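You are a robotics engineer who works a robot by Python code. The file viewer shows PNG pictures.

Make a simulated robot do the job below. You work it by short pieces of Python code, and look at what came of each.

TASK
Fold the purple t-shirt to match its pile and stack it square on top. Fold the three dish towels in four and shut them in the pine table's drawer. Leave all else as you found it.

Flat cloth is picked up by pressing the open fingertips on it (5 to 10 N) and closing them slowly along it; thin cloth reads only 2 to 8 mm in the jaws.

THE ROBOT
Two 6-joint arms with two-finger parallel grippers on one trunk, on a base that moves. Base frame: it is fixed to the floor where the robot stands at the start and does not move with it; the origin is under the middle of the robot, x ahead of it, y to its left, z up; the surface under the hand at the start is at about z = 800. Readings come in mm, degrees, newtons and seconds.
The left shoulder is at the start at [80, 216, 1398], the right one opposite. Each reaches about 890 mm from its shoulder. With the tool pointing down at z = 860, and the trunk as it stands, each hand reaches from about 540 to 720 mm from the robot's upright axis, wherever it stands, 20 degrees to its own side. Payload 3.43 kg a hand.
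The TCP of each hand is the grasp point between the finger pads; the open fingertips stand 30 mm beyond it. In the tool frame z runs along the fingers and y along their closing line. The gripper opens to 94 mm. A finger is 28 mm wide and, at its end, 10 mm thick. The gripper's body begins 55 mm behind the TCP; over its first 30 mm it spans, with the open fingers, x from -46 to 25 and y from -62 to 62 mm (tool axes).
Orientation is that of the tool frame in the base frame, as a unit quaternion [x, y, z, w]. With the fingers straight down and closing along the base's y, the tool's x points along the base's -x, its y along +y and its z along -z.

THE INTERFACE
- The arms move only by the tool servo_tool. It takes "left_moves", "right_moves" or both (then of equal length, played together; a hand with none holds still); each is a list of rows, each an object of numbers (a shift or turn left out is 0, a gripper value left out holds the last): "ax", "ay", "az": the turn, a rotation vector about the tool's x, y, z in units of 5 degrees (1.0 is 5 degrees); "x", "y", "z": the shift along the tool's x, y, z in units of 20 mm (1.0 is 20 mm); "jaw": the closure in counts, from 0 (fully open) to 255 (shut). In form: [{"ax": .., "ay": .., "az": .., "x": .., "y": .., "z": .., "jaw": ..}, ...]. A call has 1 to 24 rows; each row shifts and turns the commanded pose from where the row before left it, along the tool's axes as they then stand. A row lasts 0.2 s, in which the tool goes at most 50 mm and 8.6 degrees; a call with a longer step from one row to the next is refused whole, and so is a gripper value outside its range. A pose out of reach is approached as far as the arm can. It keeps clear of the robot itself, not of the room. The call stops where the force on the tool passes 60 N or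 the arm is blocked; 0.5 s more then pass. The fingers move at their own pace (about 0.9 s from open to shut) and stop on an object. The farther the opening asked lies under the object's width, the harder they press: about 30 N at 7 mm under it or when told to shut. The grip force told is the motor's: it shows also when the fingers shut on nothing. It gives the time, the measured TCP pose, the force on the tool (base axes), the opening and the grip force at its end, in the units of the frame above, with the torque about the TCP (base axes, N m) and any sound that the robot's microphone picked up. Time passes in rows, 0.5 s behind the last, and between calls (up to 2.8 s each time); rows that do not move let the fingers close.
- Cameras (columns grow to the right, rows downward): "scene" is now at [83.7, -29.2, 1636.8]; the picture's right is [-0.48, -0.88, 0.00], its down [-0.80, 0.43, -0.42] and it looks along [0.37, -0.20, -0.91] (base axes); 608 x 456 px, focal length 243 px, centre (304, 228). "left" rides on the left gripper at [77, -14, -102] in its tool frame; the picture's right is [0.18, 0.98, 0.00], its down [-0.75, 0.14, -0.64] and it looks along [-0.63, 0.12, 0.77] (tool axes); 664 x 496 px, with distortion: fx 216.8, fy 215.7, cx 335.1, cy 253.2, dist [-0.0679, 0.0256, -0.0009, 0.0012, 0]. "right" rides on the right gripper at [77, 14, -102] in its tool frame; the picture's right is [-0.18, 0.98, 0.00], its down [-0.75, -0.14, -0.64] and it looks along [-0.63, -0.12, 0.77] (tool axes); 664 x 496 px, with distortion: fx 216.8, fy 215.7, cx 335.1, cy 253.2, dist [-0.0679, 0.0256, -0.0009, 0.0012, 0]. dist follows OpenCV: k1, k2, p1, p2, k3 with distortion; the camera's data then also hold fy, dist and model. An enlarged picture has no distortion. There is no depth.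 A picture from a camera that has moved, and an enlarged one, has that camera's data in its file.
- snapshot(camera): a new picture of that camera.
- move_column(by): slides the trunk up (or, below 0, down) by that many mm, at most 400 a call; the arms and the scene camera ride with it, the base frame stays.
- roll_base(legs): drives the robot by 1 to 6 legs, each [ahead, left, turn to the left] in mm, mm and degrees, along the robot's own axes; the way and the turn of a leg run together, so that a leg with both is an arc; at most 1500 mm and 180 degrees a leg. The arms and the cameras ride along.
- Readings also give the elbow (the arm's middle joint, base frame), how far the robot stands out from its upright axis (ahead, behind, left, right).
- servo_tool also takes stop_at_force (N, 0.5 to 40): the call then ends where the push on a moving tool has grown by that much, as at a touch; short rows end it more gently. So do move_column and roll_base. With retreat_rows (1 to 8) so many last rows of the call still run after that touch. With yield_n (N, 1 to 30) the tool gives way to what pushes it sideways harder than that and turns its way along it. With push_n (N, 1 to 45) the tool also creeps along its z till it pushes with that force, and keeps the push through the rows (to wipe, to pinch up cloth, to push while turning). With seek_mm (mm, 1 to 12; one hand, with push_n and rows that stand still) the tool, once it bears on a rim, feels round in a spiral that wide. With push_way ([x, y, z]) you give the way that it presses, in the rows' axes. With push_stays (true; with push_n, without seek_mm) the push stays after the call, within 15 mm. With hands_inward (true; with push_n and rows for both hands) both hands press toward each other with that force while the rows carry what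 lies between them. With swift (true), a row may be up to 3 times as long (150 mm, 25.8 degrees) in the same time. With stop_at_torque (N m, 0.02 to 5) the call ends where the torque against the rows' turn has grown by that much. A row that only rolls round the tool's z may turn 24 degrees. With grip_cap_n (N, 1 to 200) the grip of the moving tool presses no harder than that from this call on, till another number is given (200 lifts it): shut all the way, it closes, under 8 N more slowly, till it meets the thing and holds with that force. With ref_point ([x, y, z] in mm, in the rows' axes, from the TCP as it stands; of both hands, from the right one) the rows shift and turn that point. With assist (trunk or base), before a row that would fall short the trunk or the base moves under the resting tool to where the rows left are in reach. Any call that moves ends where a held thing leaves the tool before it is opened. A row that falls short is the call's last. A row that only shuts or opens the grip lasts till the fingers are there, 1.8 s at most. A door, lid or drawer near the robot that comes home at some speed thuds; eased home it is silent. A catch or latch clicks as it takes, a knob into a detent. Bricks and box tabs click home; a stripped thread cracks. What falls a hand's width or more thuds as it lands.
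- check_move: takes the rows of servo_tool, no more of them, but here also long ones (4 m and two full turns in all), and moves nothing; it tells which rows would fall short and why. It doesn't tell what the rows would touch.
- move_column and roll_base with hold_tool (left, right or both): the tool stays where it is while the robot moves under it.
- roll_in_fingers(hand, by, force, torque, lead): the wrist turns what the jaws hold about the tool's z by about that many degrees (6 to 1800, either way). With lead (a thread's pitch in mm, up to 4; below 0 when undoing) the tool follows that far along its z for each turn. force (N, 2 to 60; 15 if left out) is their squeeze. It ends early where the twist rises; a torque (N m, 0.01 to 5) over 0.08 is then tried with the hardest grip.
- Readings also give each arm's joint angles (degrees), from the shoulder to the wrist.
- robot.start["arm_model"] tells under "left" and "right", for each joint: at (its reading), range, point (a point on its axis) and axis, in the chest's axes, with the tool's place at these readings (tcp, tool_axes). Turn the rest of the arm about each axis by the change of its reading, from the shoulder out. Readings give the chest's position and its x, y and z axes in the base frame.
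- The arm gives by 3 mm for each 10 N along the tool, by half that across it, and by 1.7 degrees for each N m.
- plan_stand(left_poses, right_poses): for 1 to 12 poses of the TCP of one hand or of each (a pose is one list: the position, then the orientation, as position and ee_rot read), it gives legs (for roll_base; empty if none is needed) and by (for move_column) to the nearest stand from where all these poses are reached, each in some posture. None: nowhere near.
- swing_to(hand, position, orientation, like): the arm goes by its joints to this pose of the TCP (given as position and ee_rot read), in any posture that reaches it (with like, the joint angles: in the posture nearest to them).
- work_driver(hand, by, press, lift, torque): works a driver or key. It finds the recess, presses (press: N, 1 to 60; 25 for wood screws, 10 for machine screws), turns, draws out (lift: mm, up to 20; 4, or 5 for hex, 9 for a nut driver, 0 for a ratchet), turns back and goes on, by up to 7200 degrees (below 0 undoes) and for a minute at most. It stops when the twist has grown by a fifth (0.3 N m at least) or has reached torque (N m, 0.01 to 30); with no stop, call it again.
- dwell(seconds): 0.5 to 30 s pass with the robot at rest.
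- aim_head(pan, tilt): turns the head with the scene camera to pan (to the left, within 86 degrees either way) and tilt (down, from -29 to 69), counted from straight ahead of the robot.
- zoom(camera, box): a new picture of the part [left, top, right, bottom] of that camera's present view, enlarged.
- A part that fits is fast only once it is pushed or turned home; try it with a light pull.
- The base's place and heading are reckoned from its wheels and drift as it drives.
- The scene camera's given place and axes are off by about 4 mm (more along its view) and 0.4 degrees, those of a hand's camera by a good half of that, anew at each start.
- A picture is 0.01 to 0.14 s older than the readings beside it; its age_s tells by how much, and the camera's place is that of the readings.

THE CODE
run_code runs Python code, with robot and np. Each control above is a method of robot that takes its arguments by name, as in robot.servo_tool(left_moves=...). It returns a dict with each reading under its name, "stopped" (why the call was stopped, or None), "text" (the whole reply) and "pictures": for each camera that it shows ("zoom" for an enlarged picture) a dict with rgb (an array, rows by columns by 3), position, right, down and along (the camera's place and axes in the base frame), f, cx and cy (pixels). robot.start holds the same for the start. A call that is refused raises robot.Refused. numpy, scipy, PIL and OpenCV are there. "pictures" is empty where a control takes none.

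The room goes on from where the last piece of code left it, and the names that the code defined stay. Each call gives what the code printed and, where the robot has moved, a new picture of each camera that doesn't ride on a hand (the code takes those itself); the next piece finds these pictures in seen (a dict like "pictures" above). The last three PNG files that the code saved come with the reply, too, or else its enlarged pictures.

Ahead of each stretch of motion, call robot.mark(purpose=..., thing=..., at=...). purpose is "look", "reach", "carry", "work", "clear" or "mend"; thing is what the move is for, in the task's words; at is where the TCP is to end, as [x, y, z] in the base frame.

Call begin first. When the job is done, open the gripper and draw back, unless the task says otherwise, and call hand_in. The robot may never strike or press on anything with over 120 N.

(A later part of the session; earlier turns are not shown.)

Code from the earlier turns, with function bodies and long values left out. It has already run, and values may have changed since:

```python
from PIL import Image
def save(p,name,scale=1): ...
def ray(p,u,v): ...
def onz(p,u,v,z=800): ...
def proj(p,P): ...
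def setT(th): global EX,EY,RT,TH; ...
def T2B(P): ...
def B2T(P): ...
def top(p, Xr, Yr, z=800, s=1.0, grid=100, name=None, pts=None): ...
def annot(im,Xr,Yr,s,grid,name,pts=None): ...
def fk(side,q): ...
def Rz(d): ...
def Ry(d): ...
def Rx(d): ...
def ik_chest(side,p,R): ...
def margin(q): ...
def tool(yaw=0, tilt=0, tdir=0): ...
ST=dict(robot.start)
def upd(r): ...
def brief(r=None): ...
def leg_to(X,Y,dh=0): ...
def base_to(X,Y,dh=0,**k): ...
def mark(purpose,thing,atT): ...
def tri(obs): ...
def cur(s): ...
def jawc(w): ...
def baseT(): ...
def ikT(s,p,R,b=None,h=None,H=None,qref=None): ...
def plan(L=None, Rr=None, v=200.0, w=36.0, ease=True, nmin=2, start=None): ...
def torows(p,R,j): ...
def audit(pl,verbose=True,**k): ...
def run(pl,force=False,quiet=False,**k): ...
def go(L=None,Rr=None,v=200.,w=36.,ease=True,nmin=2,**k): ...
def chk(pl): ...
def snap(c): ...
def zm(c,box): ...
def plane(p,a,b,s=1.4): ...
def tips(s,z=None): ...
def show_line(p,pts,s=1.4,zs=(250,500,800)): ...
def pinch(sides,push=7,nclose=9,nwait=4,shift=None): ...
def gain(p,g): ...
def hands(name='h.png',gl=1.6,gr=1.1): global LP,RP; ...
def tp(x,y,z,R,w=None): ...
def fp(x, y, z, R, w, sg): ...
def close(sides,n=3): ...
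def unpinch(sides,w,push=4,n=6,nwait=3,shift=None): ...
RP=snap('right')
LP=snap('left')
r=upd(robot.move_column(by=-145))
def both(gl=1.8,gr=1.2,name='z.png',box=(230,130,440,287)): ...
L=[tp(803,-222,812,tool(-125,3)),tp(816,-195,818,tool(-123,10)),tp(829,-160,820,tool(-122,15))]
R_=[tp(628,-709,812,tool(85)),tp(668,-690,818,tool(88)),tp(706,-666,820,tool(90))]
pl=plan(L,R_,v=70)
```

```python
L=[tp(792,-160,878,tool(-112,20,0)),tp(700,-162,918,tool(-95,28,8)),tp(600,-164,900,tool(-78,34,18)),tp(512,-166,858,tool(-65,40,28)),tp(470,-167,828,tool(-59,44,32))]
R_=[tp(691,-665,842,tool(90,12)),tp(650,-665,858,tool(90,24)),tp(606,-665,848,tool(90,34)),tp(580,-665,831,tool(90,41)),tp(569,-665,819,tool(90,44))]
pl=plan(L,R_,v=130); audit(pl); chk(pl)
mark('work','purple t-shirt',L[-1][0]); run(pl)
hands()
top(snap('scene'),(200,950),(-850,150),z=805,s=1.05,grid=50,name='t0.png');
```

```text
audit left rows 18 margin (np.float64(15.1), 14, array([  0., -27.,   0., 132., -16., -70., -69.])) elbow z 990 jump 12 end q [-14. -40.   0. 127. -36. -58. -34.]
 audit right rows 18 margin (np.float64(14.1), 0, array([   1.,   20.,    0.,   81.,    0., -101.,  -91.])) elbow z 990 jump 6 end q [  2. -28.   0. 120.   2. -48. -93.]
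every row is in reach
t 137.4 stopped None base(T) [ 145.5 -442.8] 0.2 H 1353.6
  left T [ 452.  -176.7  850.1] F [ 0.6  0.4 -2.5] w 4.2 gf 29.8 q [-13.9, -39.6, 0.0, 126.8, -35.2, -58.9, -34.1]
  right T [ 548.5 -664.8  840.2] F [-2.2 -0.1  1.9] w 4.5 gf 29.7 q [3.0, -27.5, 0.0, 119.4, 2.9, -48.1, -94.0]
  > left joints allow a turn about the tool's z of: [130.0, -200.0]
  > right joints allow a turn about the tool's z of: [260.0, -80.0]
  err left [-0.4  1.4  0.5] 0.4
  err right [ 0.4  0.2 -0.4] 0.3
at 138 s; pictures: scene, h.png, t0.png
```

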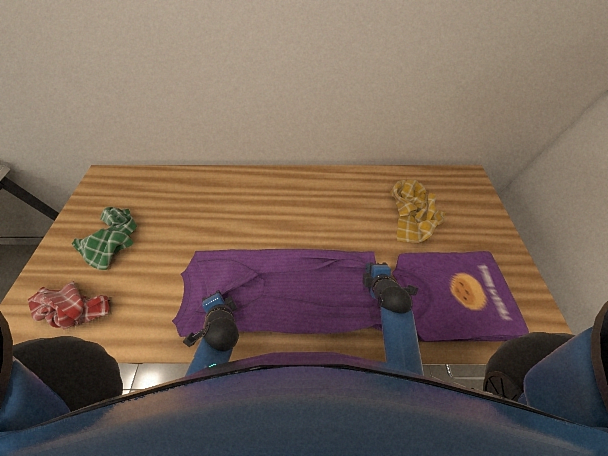

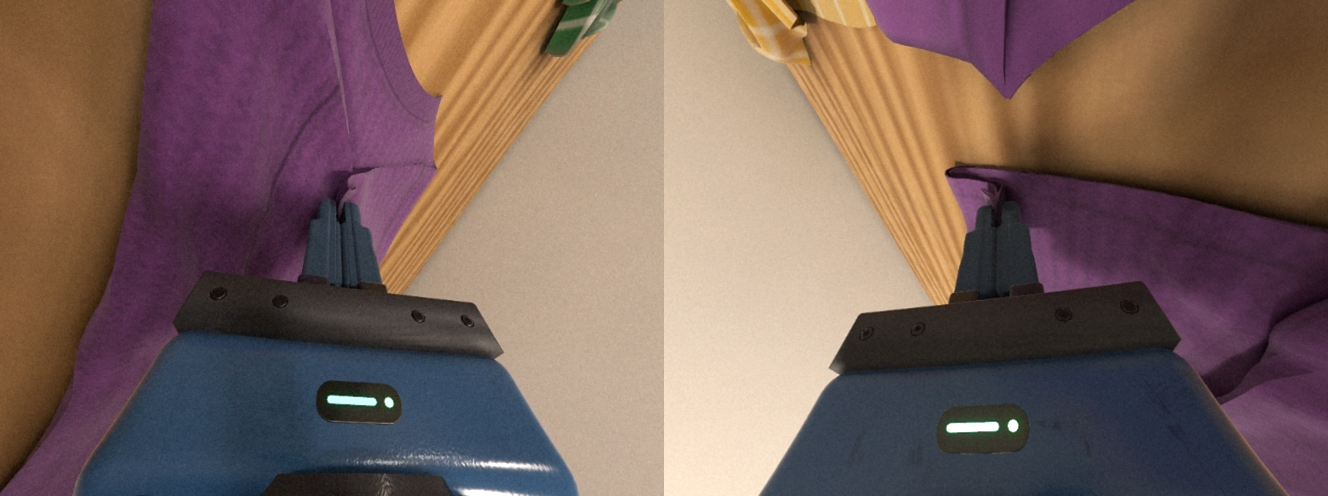

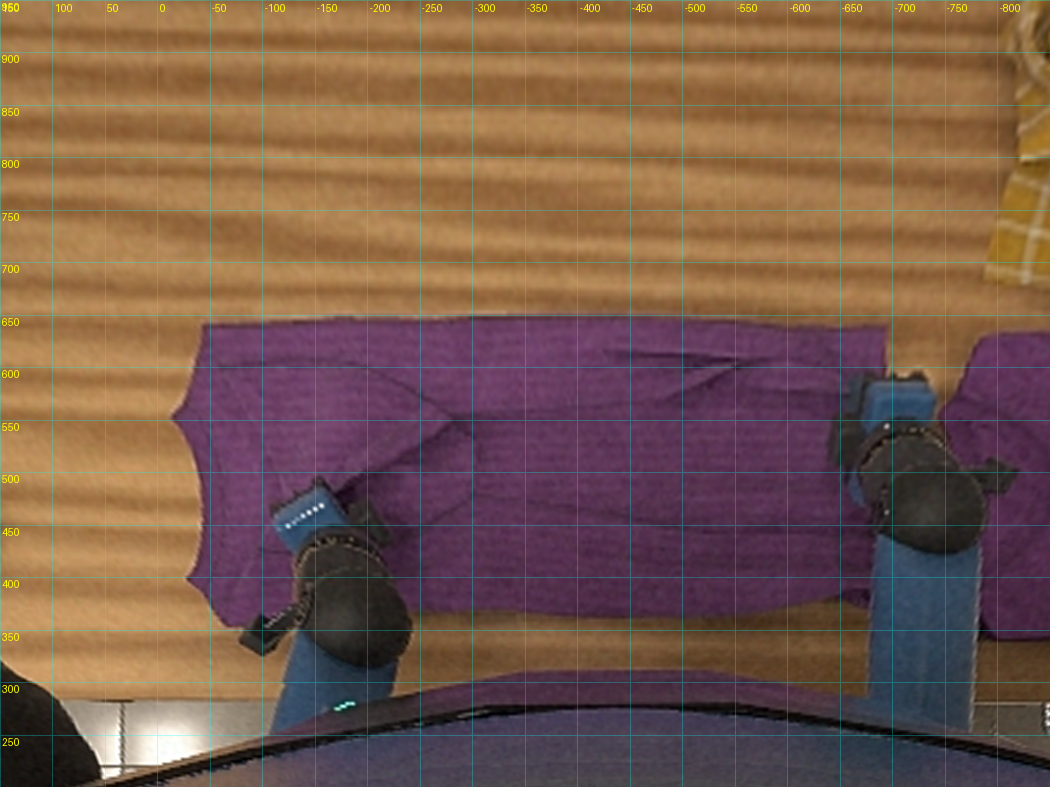

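```python
mark('work','purple t-shirt',[428,-180,848])
go([tp(446,-170,825,tool(-59,44,32))],[tp(559,-672,818,tool(90,44))],v=50,quiet=True)
mark('clear','purple t-shirt',[420,-200,920])
pl=plan([tp(443,-171,828,tool(-59,44,32),14),tp(428,-180,842,tool(-59,42,32),26),tp(430,-190,890,tool(-55,25,20),40)],
        [tp(557,-672,822,tool(90,44),14),tp(540,-672,836,tool(90,42),26),tp(535,-675,890,tool(80,22),40)],v=70,w=25); audit(pl); run(pl)
hands()
Z=zm('scene',[160,215,420,410]); save(gain(Z,1.3),'s.png',1.7); top(gain(Z,1.3),(280,720),(-800,50),z=808,s=1.3,grid=50,name='t0.png');
```

```text
audit left rows 8 margin (np.float64(1.3), 8, array([  1., -40.,   0., 146.,  -8., -82., -57.])) elbow z 1052 jump 8 end q [  1. -40.   0. 146.  -8. -82. -57.]
 audit right rows 8 margin (np.float64(12.0), 8, array([  5., -18.,   0., 135.,   2., -95., -84.])) elbow z 998 jump 9 end q [  5. -18.   0. 135.   2. -95. -84.]
t 141.0 stopped None base(T) [ 145.6 -442.9] 0.2 H 1353.6
  left T [ 418.  -194.5  917.4] F [-0.8  0.2 -2.1] w 38.1 gf 0.0 q [0.4, -39.3, 0.0, 145.6, -8.0, -82.7, -56.4]
  right T [ 523.  -674.6  918. ] F [-1.   0.1  0.1] w 38.8 gf 0.0 q [4.9, -17.9, 0.0, 134.8, 1.7, -94.8, -84.1]
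  > left joints allow a turn about the tool's z of: [110.0, -230.0]
  > right joints allow a turn about the tool's z of: [250.0, -80.0]
  err left [-0.1 -0.2  0.2] 0.3
  err right [-0.8  0.4  0.2] 0.3
at 141 s; pictures: scene, h.png, s.png, t0.png
```

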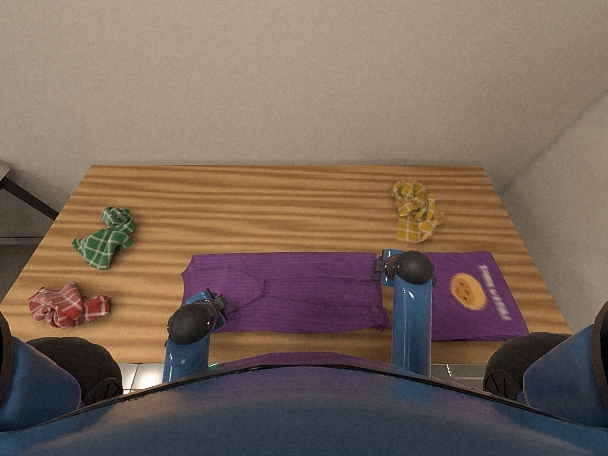

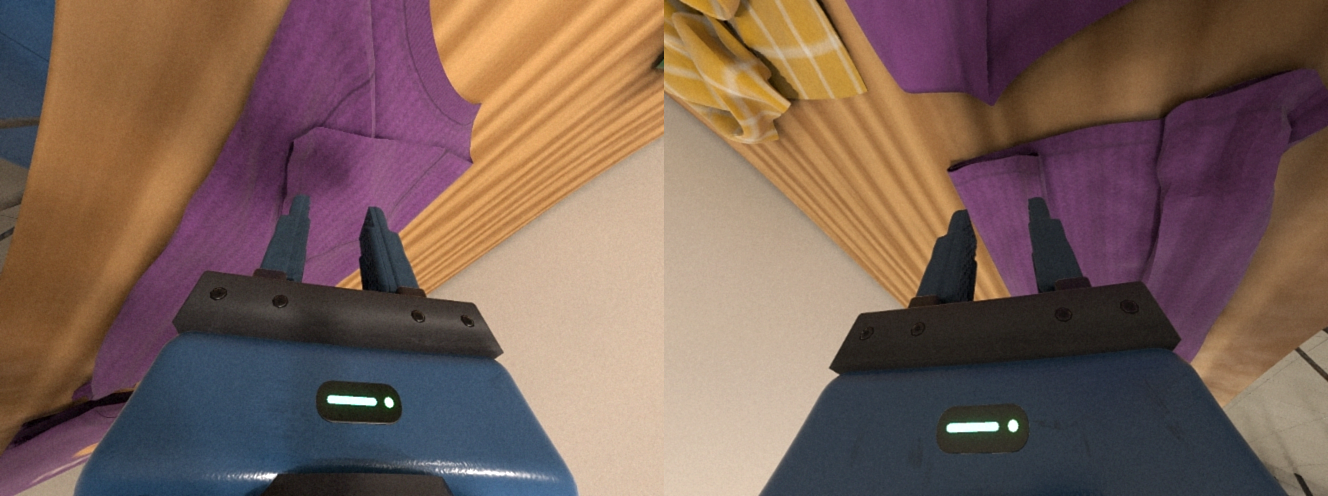

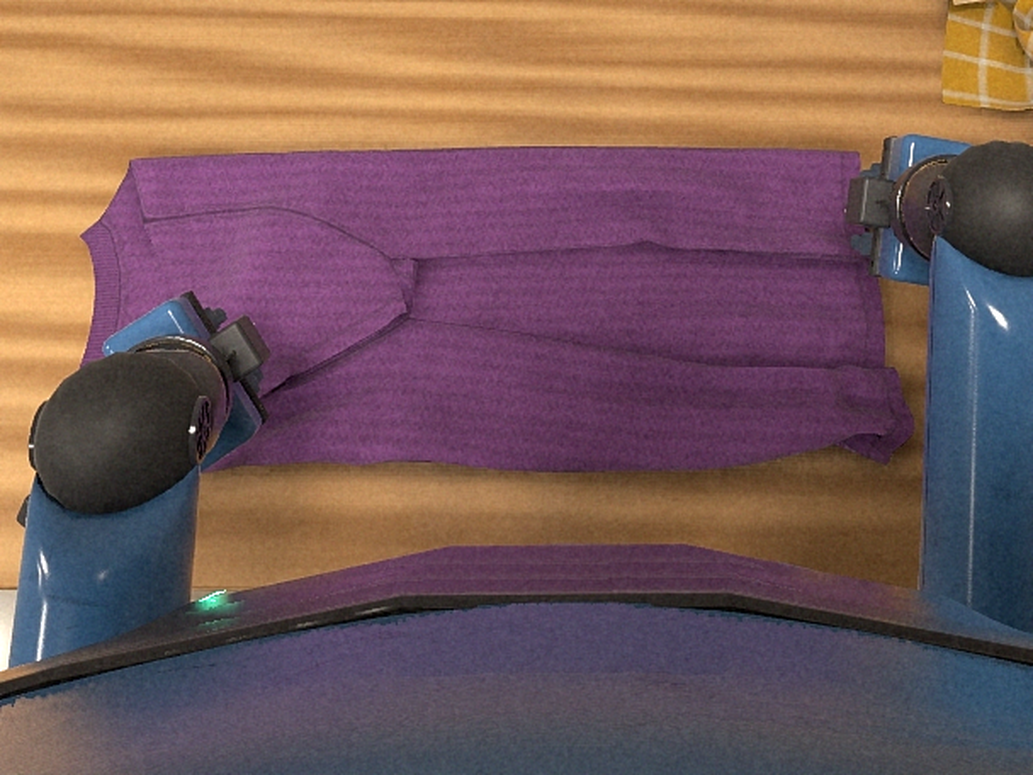

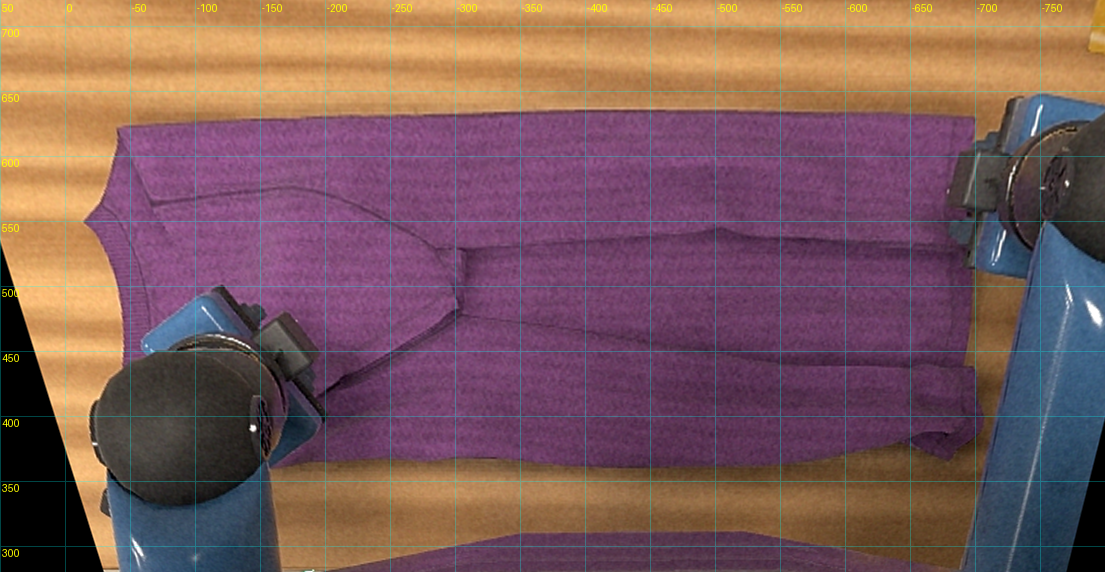

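```python
def segd(a,b,c,d):
    t=np.linspace(0,1,12)[:,None]; P=a+(b-a)*t; Q=c+(d-c)*t
    return np.sqrt(((P[:,None]-Q[None])**2).sum(-1)).min()
def caps(s,p,R,el,b,h,H):
    sg=1 if s=='left' else -1
    S=Rz(h)@[79.8,215.7*sg,0]+[b[0],b[1],H]; W=p-205*R[:,2]
    f=lambda *v: p+R@np.array(v,float)
    return [(S,el,58),(el,W,45),(W,f(0,0,-110),44),(f(-10,-35,-85),f(-10,35,-85),38),(f(77,-14*sg,-102),f(60,0,-115),24),(f(0,0,-50),f(0,0,25),18)]
def state(pL,RL,pR,RR,b,h,H,qL=None,qR=None):
    qL=np.array([0,0,0,90,0,-90,0]) if qL is None else qL; qR=np.array([0,0,0,90,0,-90,0]) if qR is None else qR
    a,ea=ikT('left',pL,RL,b,h,H,qL); c,ec=ikT('right',pR,RR,b,h,H,qR)
    if a is None or c is None: return None
    A=caps('left',pL,RL,ea,b,h,H); C=caps('right',pR,RR,ec,b,h,H)
    cl=min(segd(x[0],x[1],y[0],y[1])-x[2]-y[2] for x in A for y in C)
    return round(margin(a),1),round(margin(c),1),round(cl),a.round(),c.round()
def tl(yaw,tx=0,ty=0):
    # fingers lean toward +X by tx and toward +Y by ty degrees
    t=np.hypot(tx,ty); return tool(yaw,t,np.degrees(np.arctan2(ty,tx)))
for h,bx,H in [(-25,95,1440),(-35,80,1460),(-40,70,1470)]:
  for by0 in (-460,-400):
    print('heading',h,'base',bx,by0,'H',H)
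    for (Y,z,ty,db) in [(-680,803,0,0),(-600,940,-12,0),(-190,940,-12,410),(-92,822,-32,410)]:
        l=tp(592,Y,z,tl(-180,0,ty)); r_=tp(400,Y,z,tl(0,6,ty))
        print('  ',Y,z,state(l[0],l[1],r_[0],r_[1],(bx,by0+db),h,H))
```

```text
heading -25 base 95 -460 H 1440
   -680 803 (np.float64(30.4), np.float64(31.5), 80, array([ -24.,   28.,    0.,   50.,    0.,  -78., -131.]), array([-27.,  -9.,   0.,  98.,  -0., -84.,   2.]))
   -600 940 (np.float64(11.8), np.float64(2.7), 45, array([ -12.,   11.,    0.,   99.,   10., -103., -140.]), array([ -50.,   -2.,    0.,  115.,  -15., -112.,   19.]))
   -190 940 (np.float64(11.8), np.float64(2.7), 45, array([ -12.,   11.,    0.,   99.,   10., -103., -140.]), array([ -50.,   -2.,    0.,  115.,  -15., -112.,   19.]))
   -92 822 (np.float64(1.6), np.float64(13.3), -27, array([  12.,   -1.,    0.,   88.,   32.,  -80., -170.]), array([ -71.,   14.,    0.,   69.,  -27., -102.,   45.]))
heading -25 base 95 -400 H 1440
   -680 803 None
   -600 940 (np.float64(15.2), np.float64(4.9), 61, array([ -18.,   17.,    0.,   91.,    9., -100., -135.]), array([ -40.,   -5.,    0.,  119.,  -14., -110.,    9.]))
   -190 940 (np.float64(15.2), np.float64(4.9), 61, array([ -18.,   17.,    0.,   91.,    9., -100., -135.]), array([ -40.,   -5.,    0.,  119.,  -14., -110.,    9.]))
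   -92 822 (np.float64(9.6), np.float64(14.1), 1, array([   2.,    2.,    0.,   85.,   30.,  -75., -162.]), array([ -65.,    7.,    0.,   78.,  -29., -101.,   38.]))
heading -35 base 80 -460 H 1460
   -680 803 (np.float64(35.3), np.float64(35.4), 77, array([ -12.,   23.,    0.,   55.,    0.,  -78., -133.]), array([-35.,   0.,   0.,  85.,  -0., -80.,   0.]))
   -600 940 (np.float64(13.6), np.float64(8.2), 37, array([   0.,    7.,    0.,  102.,   10., -101., -143.]), array([ -55.,    4.,    0.,  104.,  -14., -107.,   16.]))
   -190 940 (np.float64(13.6), np.float64(8.2), 37, array([   0.,    7.,    0.,  102.,   10., -101., -143.]), array([ -55.,    4.,    0.,  104.,  -14., -107.,   16.]))
   -92 822 (np.float64(-4.4), np.float64(22.7), -30, array([  26.,   -3.,    0.,   86.,   32.,  -80., -176.]), array([-76.,  22.,   0.,  53., -28., -92.,  44.]))
heading -35 base 80 -400 H 1460
   -680 803 (np.float64(14.1), np.float64(35.5), 91, array([ -17.,   35.,    0.,   34.,    0.,  -69., -128.]), array([-26.,   1.,   0.,  84.,   1., -80.,  -9.]))
   -600 940 (np.float64(16.4), np.float64(9.8), 56, array([  -6.,   12.,    0.,   94.,    9.,  -99., -137.]), array([ -46.,    2.,    0.,  107.,  -13., -105.,    7.]))
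   -190 940 (np.float64(16.4), np.float64(9.8), 56, array([  -6.,   12.,    0.,   94.,    9.,  -99., -137.]), array([ -46.,    2.,    0.,  107.,  -13., -105.,    7.]))
   -92 822 (np.float64(4.1), np.float64(22.2), -5, array([  16.,   -1.,    0.,   84.,   31.,  -74., -168.]), array([-70.,  15.,   0.,  64., -29., -93.,  37.]))
heading -40 base 70 -460 H 1470
   -680 803 (np.float64(36.6), np.float64(38.2), 74, array([  -6.,   21.,    0.,   57.,    0.,  -77., -134.]), array([-39.,   6.,   0.,  77.,   0., -77.,  -1.]))
   -600 940 (np.float64(14.6), np.float64(11.4), 30, array([   8.,    5.,    0.,  102.,   10., -100., -145.]), array([ -58.,    8.,    0.,   98.,  -14., -104.,   15.]))
   -190 940 (np.float64(14.6), np.float64(11.4), 30, array([   8.,    5.,    0.,  102.,   10., -100., -145.]), array([ -58.,    8.,    0.,   98.,  -14., -104.,   15.]))
   -92 822 (np.float64(-8.0), np.float64(21.0), -28, array([  34.,   -3.,    0.,   85.,   32.,  -80., -180.]), array([-78.,  28.,   0.,  41., -29., -86.,  44.]))
heading -40 base 70 -400 H 1470
   -680 803 (np.float64(17.6), np.float64(38.3), 89, array([ -11.,   32.,    0.,   38.,    0.,  -70., -129.]), array([-31.,   7.,   0.,  76.,   1., -77., -10.]))
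   -600 940 (np.float64(17.2), np.float64(12.7), 50, array([   1.,   10.,    0.,   95.,    9.,  -98., -139.]), array([ -50.,    6.,    0.,  101.,  -13., -102.,    6.]))
   -190 940 (np.float64(17.2), np.float64(12.7), 50, array([   1.,   10.,    0.,   95.,    9.,  -98., -139.]), array([ -50.,    6.,    0.,  101.,  -13., -102.,    6.]))
   -92 822 (np.float64(0.8), np.float64(27.3), -8, array([  24.,   -2.,    0.,   83.,   32.,  -74., -171.]), array([-72.,  20.,   0.,  55., -30., -88.,  37.]))
at 141 s; pictures: none, as the robot has not moved
```

```python
def audit2(pl,b=None,h=None,H=None):
    b0,h0=baseT(); b=b0 if b is None else b; h=h0 if h is None else h; H=ST['chest position'][2] if H is None else H
    qL=np.array(ST['left_joint angles']); qR=np.array(ST['right_joint angles']); out=[]
    n=len(next(iter(pl.values()))[0])
    for i in range(n):
        l=(pl['left'][0][i],pl['left'][1][i]) if 'left' in pl else cur('left'); r=(pl['right'][0][i],pl['right'][1][i]) if 'right' in pl else cur('right')
        s=state(l[0],l[1],r[0],r[1],b,h,H,qL,qR)
        if s is None: out.append(None); continue
        qL,qR=s[3],s[4]; out.append(s[2])
    print(' clearance',out)
mark('reach','purple t-shirt',[592,-676,875])
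upd(robot.move_column(by=87))
r=base_to(95,-450,-25); brief(r)
L=[tp(592,-676,848,tl(-180),36)]; R_=[tp(402,-672,848,tl(0,6),36)]
pl=plan(L,R_); audit(pl); audit2(pl); chk(pl)
```

```text
t 144.8 stopped None base(T) [  91.3 -450.4] -25.7 H 1440.4
  left T [ 445.5 -344.4 1004.7] F [-0.1  0.3 -1.5] w 38.1 gf 0.1 q [0.4, -39.3, 0.0, 145.7, -8.1, -82.7, -56.4]
  right T [ 332.1 -822.6 1005. ] F [-0.  -0.4 -0.2] w 38.8 gf 0.0 q [4.9, -18.0, 0.0, 134.8, 1.8, -94.7, -84.2]
 audit left rows 16 margin (np.float64(1.2), 0, array([  2., -40.,   0., 146.,  -7., -82., -58.])) elbow z 1076 jump 10 end q [ -23.   27.    0.   61.   -0.  -88. -131.]
 audit right rows 16 margin (np.float64(11.9), 0, array([  4., -18.,   0., 135.,   1., -95., -83.])) elbow z 1077 jump 6 end q [-27.  -8.   0. 105.  -0. -92.   1.]
 clearance [313, 315, 315, 293, 268, 244, 219, 194, 171, 149, 131, 116, 106, 100, 91, 77, 71]
every row is in reach
at 145 s; pictures: scene
```

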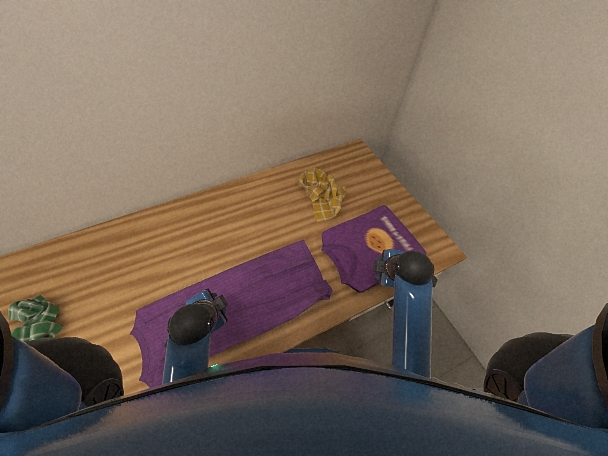

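```python
Z=zm('scene',[115,195,445,400]); top(gain(Z,1.3),(280,720),(-1150,50),z=808,s=1.0,grid=50,name='t0.png')
run(pl)
LP=snap('left'); RP=snap('right')
top(gain(LP,1.8),(480,680),(-780,-560),z=806,s=3,grid=50,name='l.png',pts=tips('left'))
top(gain(RP,1.3),(320,520),(-780,-560),z=808,s=3,grid=50,name='r.png',pts=tips('right'));
```

```text
t 149.4 stopped None base(T) [  91.3 -450.3] -25.7 H 1440.4
  left T [ 592.4 -676.6  876.8] F [ 1.2 -0.3 -1. ] w 35.3 gf 0.0 q [-23.7, 27.4, 0.0, 59.5, -0.1, -87.1, -130.8]
  right T [ 399.  -671.7  877.7] F [ 0.4 -0.   0.3] w 35.7 gf 0.1 q [-26.2, -7.8, 0.0, 105.4, 0.1, -91.6, 0.5]
  > left joints allow a turn about the tool's z of: [40.0, -300.0]
  > right joints allow a turn about the tool's z of: [170.0, -170.0]
  err left [ 0.4 -0.6 -1.2] 0.3
  err right [ 0.2  0.3 -0.1] 0.3
at 149 s; pictures: scene, t0.png, l.png, r.png
```

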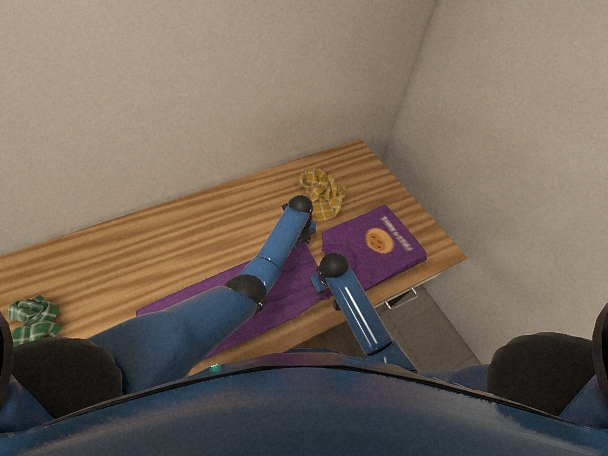

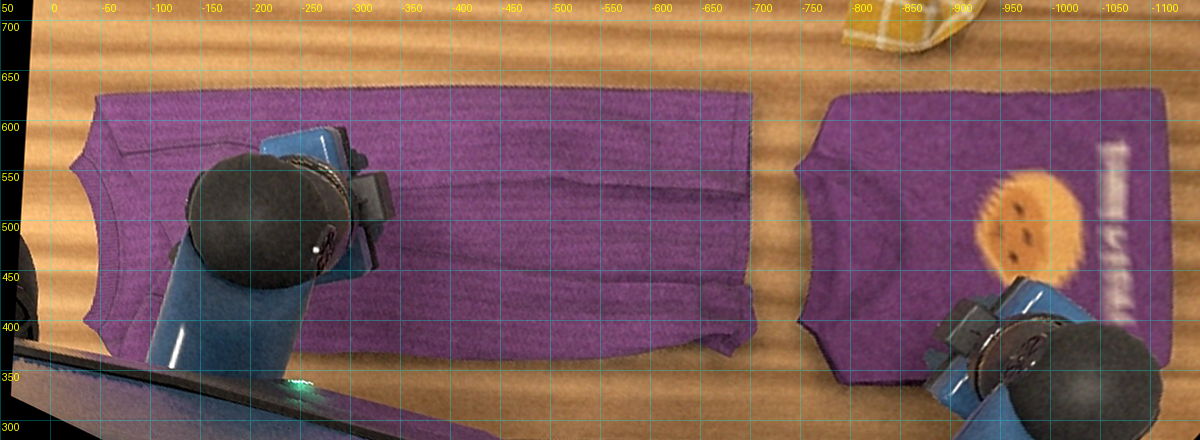

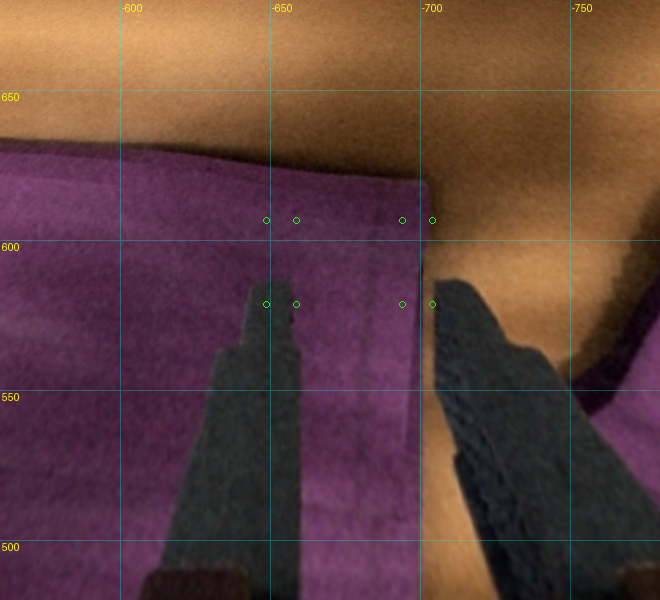

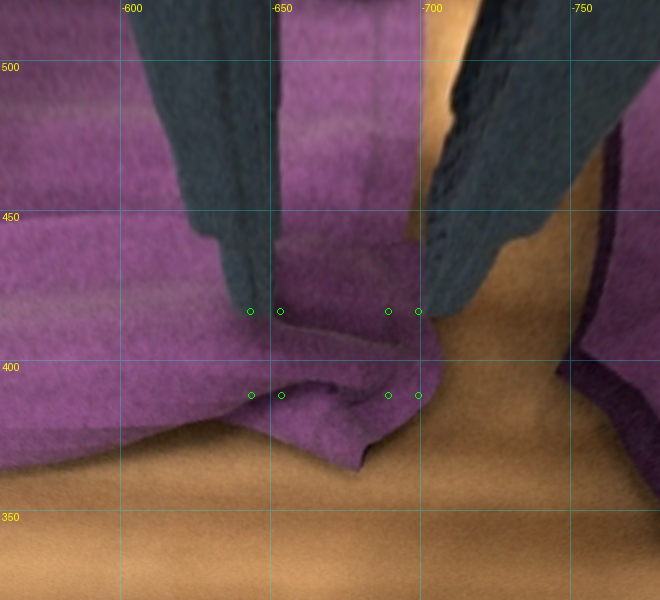

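```python
mark('reach','purple t-shirt',[590,-673,836])
go([tp(590,-673,813,tl(-180),40)],[tp(414,-667,816,tl(0,2),40)],v=80,quiet=True)
pinch(['left','right'],push=8,nclose=8,nwait=5)
mark('work','purple t-shirt',[594,-640,900])
L=[tp(592,-668,830,tl(-180,0,-2)),tp(594,-645,872,tl(-180,0,-6))]; R_=[tp(410,-663,830,tl(0,3,-2)),tp(405,-641,872,tl(0,6,-6))]
go(L,R_,v=100)
hands()
save(gain(zm('scene',[230,200,380,330]),1.4),'s.png',1.5)
```

```text
t 160.8 stopped None base(T) [  91.2 -450.3] -25.7 H 1440.4
  left T [ 591.2 -674.   834.6] F [0.2 0.1 7.9] w 4.5 gf 30.1 q [-23.5, 29.2, 0.0, 48.6, 0.0, -77.6, -130.9]
  right T [ 413.  -667.4  836. ] F [-0.3  1.   7.5] w 6.3 gf 5.8 q [-26.9, -2.9, 0.0, 93.0, -0.1, -88.2, 1.3]
  > left joints allow a turn about the tool's z of: [40.0, -300.0]
  > right joints allow a turn about the tool's z of: [170.0, -170.0]
t 162.5 stopped None base(T) [  91.2 -450.3] -25.7 H 1440.4
  left T [ 593.1 -640.9  896.8] F [ 0.4  0.3 -1.9] w 4.5 gf 30.2 q [-19.0, 19.1, 0.0, 75.8, 4.4, -90.9, -134.9]
  right T [ 402.7 -638.9  898.2] F [ 0.9 -1.1  0.9] w 5.9 gf 3.8 q [-36.2, -6.1, 0.0, 107.2, -6.9, -96.5, 9.4]
  > left joints allow a turn about the tool's z of: [30.0, -300.0]
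  > right joints allow a turn about the tool's z of: [160.0, -180.0]
  err left [-0.9  1.  -5. ] 0.3
  err right [ 0.8 -1.  -3.5] 0.2
at 163 s; pictures: scene, h.png, s.png
```

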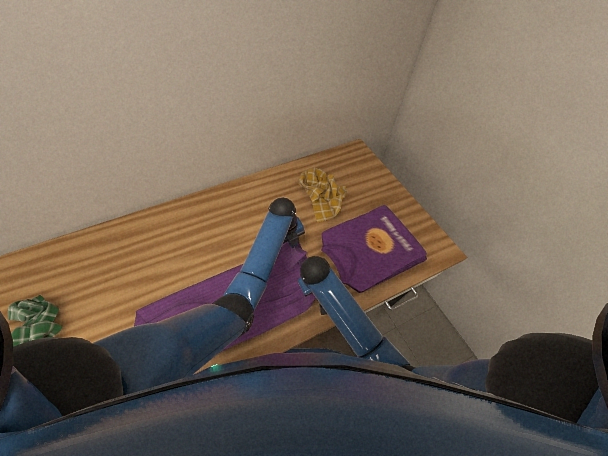

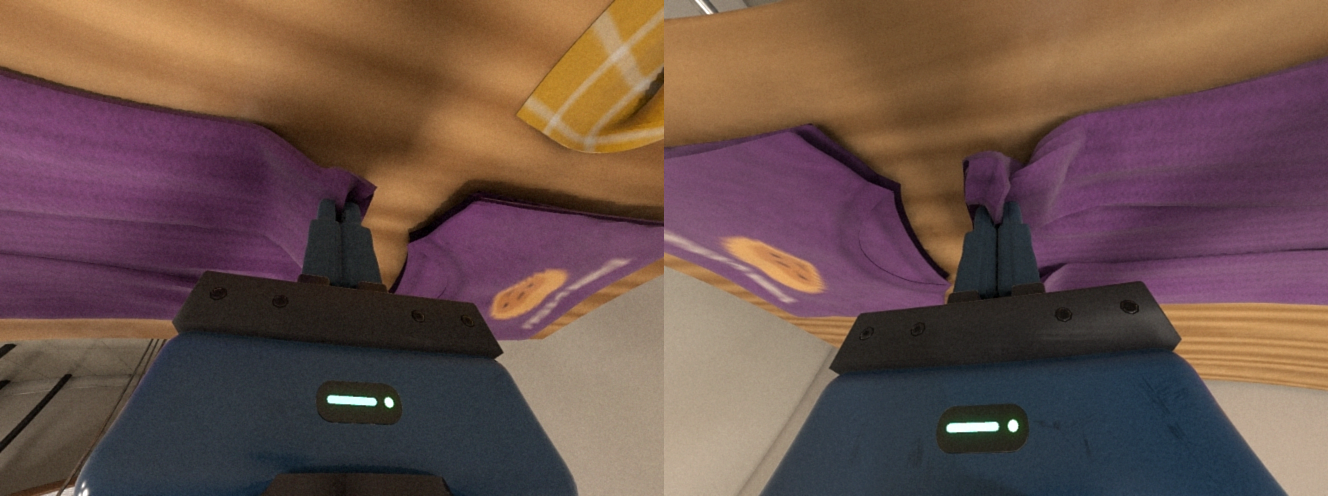

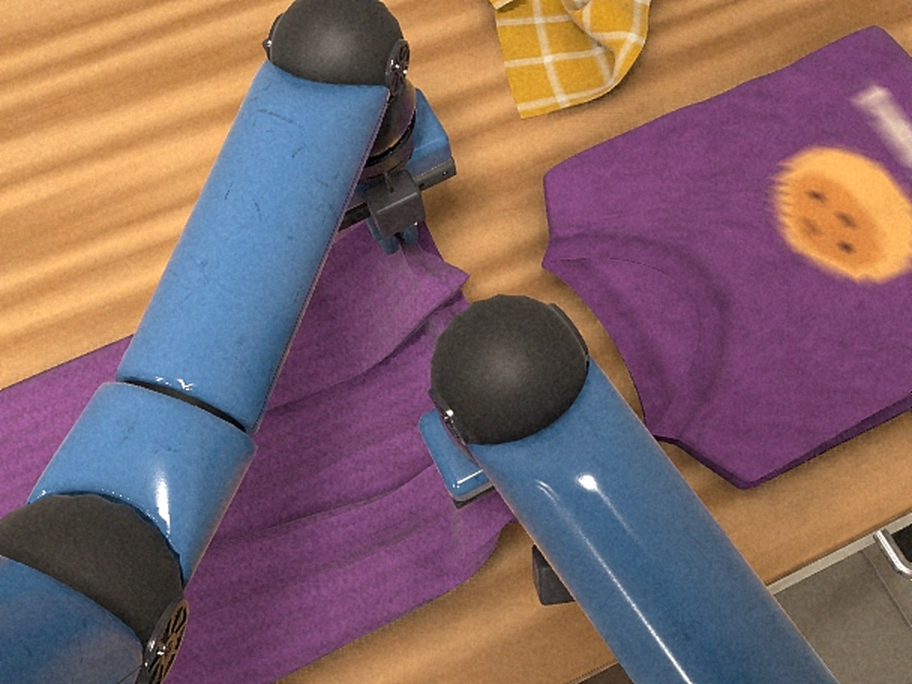

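```python
brief()
both(gl=2.0,gr=1.3,box=(220,100,440,265))
save(gain(zm('scene',[275,225,335,270]),1.5),'s.png',1.5)
```

```text
t 162.5 stopped None base(T) [  91.2 -450.3] -25.7 H 1440.4
  left T [ 593.1 -640.9  896.8] F [ 0.4  0.3 -1.9] w 4.5 gf 30.2 q [-19.0, 19.1, 0.0, 75.8, 4.4, -90.9, -134.9]
  right T [ 402.7 -638.9  898.2] F [ 0.9 -1.1  0.9] w 5.9 gf 3.8 q [-36.2, -6.1, 0.0, 107.2, -6.9, -96.5, 9.4]
  > left joints allow a turn about the tool's z of: [30.0, -300.0]
  > right joints allow a turn about the tool's z of: [160.0, -180.0]
at 163 s; pictures: z.png, s.png
```

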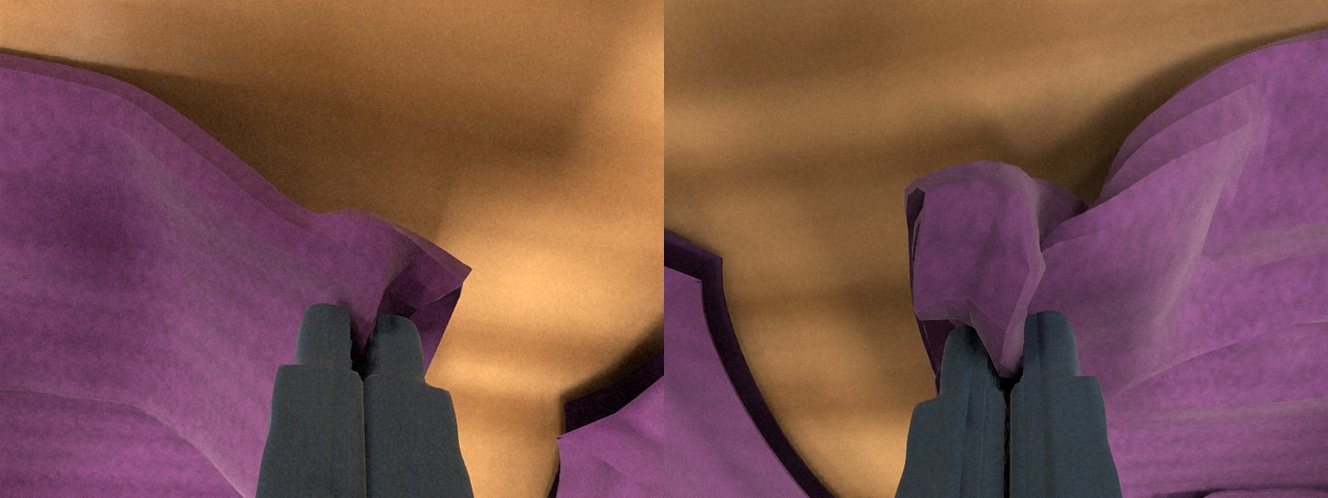

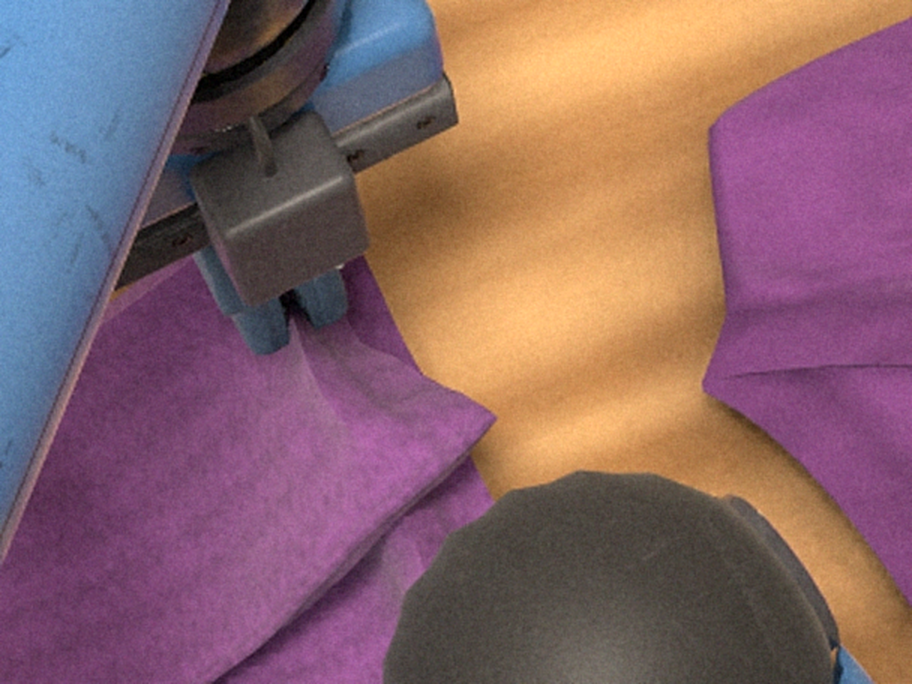

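```python
L=[tp(606,-618,925,tl(-180,0,-10))]; R_=[tp(402,-618,925,tl(0,6,-10))]
pl=plan(L,R_,v=100); audit(pl); audit2(pl)
mark('work','purple t-shirt',[606,-165,955]); run(pl,quiet=True)
r=base_to(93,-215,-25.5); brief(r)
hands()
```

```text
audit left rows 5 margin (np.float64(15.2), 5, array([ -14.,   16.,    0.,   90.,    8., -100., -139.])) elbow z 1103 jump 4 end q [ -14.   16.    0.   90.    8. -100. -139.]
 audit right rows 5 margin (np.float64(7.1), 5, array([ -44.,   -4.,    0.,  114.,  -12., -108.,   14.])) elbow z 1076 jump 3 end q [ -44.   -4.    0.  114.  -12. -108.   14.]
 clearance [57, 57, 57, 57, 57, 58]
t 166.8 stopped None base(T) [  92.5 -209.5] -25.4 H 1440.4
  left T [ 609.2 -368.1  955.2] F [ 1.8 -0.7 -0.7] w 4.5 gf 29.7 q [-14.2, 16.7, 0.0, 89.5, 7.6, -99.8, -138.5]
  right T [ 401.6 -369.3  954.3] F [ 0.5 -0.1  0.3] w 5.9 gf 4.1 q [-43.4, -3.9, 0.0, 114.8, -11.9, -107.8, 13.9]
at 167 s; pictures: scene, h.png
```

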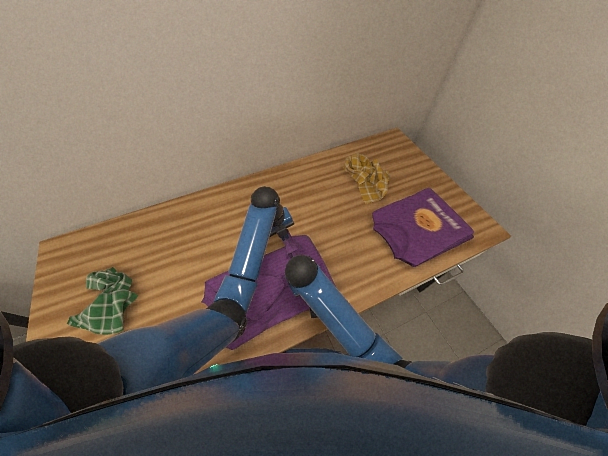

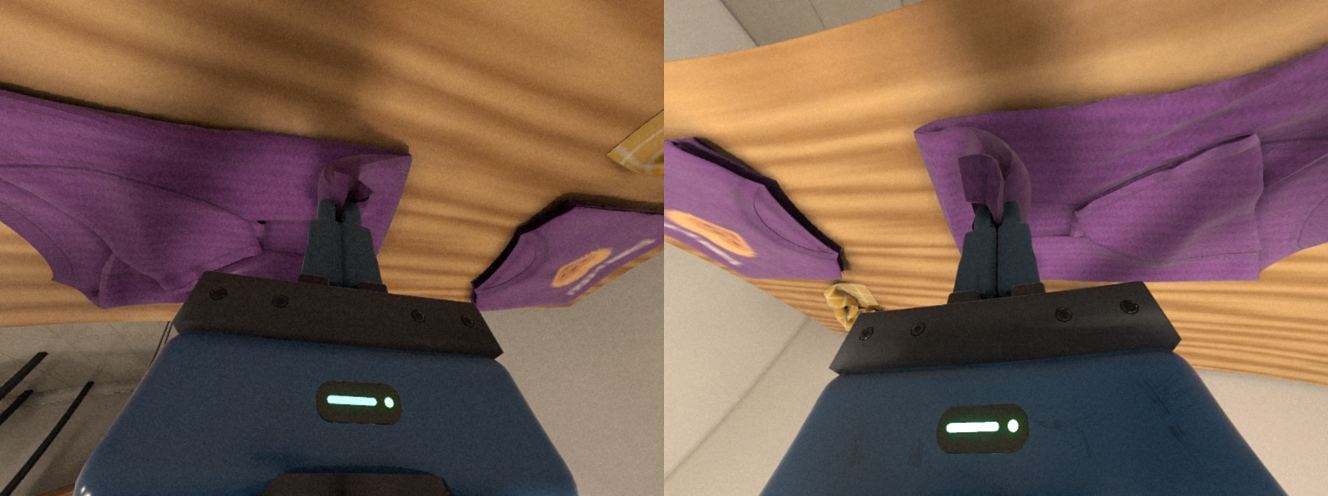

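```python
r=base_to(92,-15,-25.4); brief(r)
L=[tp(606,-140,875,tl(-180,0,-18)),tp(605,-122,832,tl(-180,0,-24))]; R_=[tp(400,-142,875,tl(0,6,-18)),tp(399,-124,832,tl(0,6,-24))]
pl=plan(L,R_,v=100); audit(pl); audit2(pl); chk(pl)
mark('work','purple t-shirt',L[-1][0]); run(pl)
hands()
top(gain(snap('scene'),1.2),(280,720),(-550,150),z=812,s=1.5,grid=50,name='t0.png');
```

```text
t 169.2 stopped None base(T) [93.2 -8.2] -25.2 H 1440.4
  left T [ 608.5 -174.2  955.1] F [ 0.6 -0.4 -1.3] w 4.5 gf 29.8 q [-14.2, 16.7, 0.0, 89.5, 7.6, -99.8, -138.5]
  right T [ 400.9 -175.6  954.2] F [ 0.3 -0.2  0.8] w 5.9 gf 4.0 q [-43.4, -3.9, 0.0, 114.8, -11.9, -107.8, 13.9]
 audit left rows 7 margin (np.float64(15.4), 0, array([ -15.,   17.,    0.,   89.,    8., -100., -138.])) elbow z 1084 jump 4 end q [  -2.    6.    0.   84.   22.  -79. -155.]
 audit right rows 7 margin (np.float64(7.3), 0, array([ -43.,   -4.,    0.,  115.,  -12., -108.,   13.])) elbow z 1076 jump 5 end q [-60.   2.   0.  89. -23. -99.  33.]
 clearance [60, 56, 49, 43, 35, 28, 22, 20]
right hand would fall short: row 6, 7 (row 6: the arm would meet the robot's body; short by 6.0 mm and 1.0 degrees; no clear posture reaches the last pose from here; it does with the base 0.0 mm ahead and 100.0 to the left; it does with the tool turned by [14.0, -6.0, 2.0] degrees about the base axes; with assist the robot looks for a place from which the rows are in reach)
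t 171.1 stopped None base(T) [93.2 -8.5] -25.2 H 1440.4
  left T [ 605.3 -113.8  868. ] F [-0.8 -1.6  0.7] w 4.5 gf 30.1 q [-2.4, 6.1, 0.0, 85.7, 20.6, -81.4, -153.9]
  right T [ 396.4 -118.1  872.8] F [1.4 0.6 1.6] w 5.9 gf 4.0 q [-58.8, 0.9, 0.0, 92.7, -22.1, -100.2, 31.0]
  > right hand out of reach, approached as far as the arm can: row 6 (row 6: the arm would meet the robot's body; short by 6.0 mm and 1.0 degrees)
  > left joints allow a turn about the tool's z of: [10.0, -320.0]
  > right joints allow a turn about the tool's z of: [140.0, -200.0]
  err left [ 0.3 -4.   8.6] 1.0
  err right [ 0.5 -6.3 13.6] 2.0
at 172 s; pictures: scene, h.png, t0.png
```

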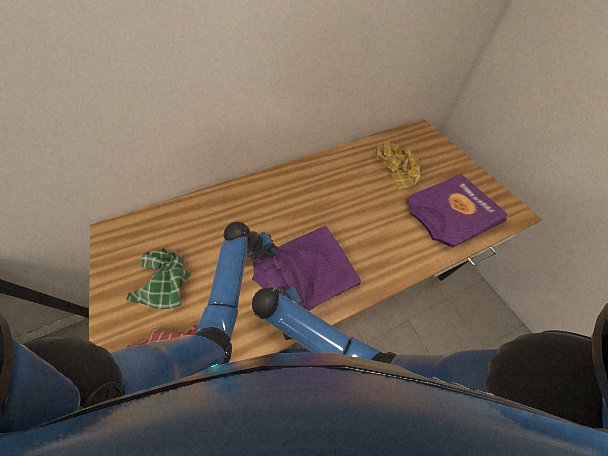

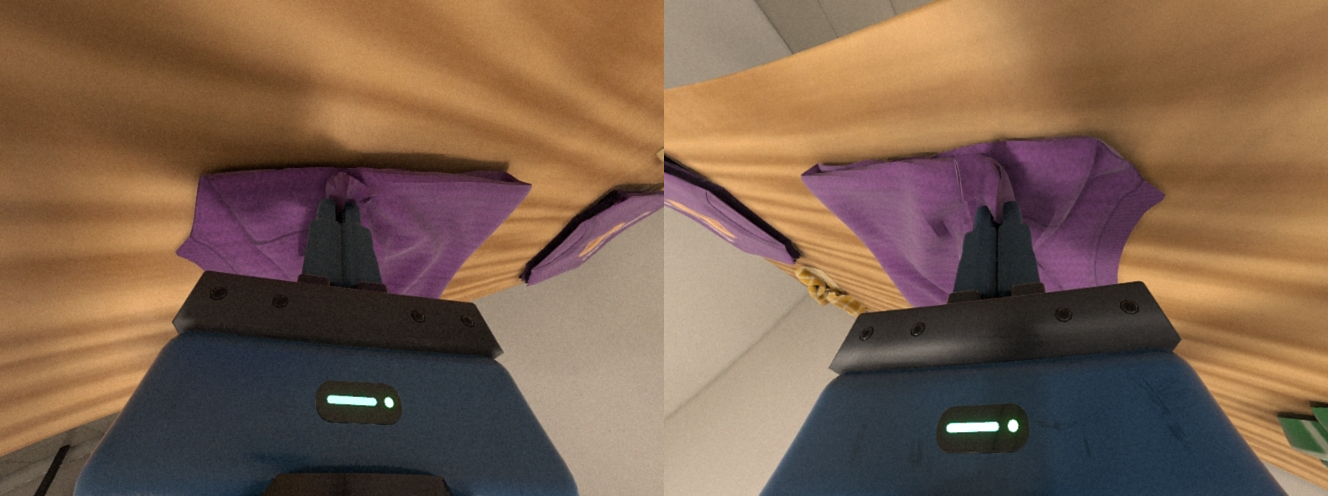

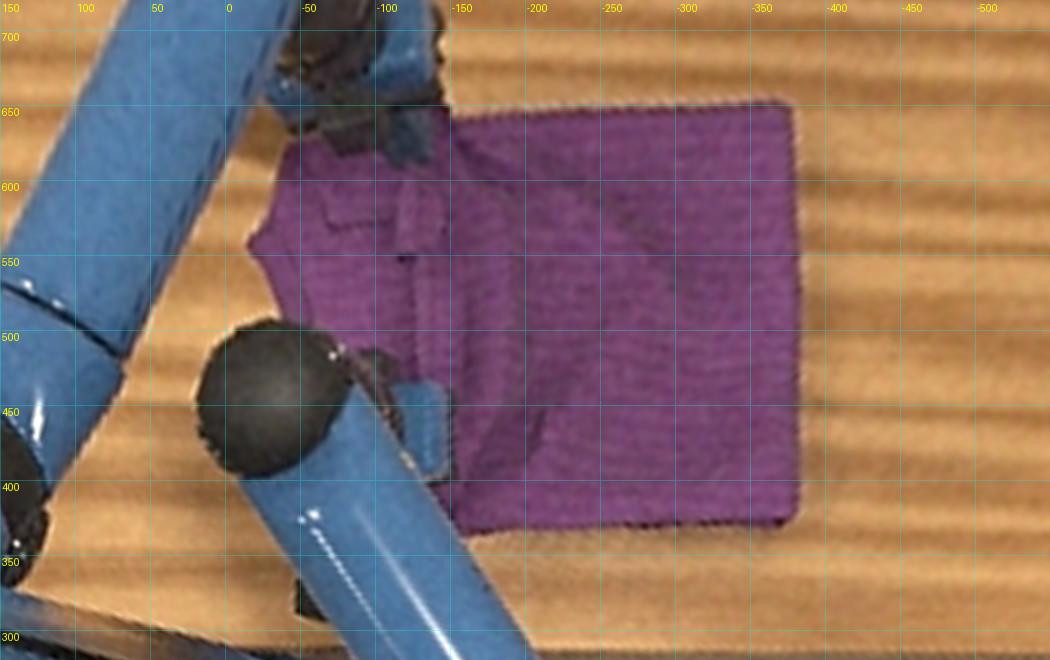

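```python
save(gain(zm('scene',[240,218,370,315]),1.5),'s.png',1.6)
both(gl=2.0,gr=1.4,box=(220,120,440,285))
```

```text
at 176 s; pictures: s.png, z.png
```

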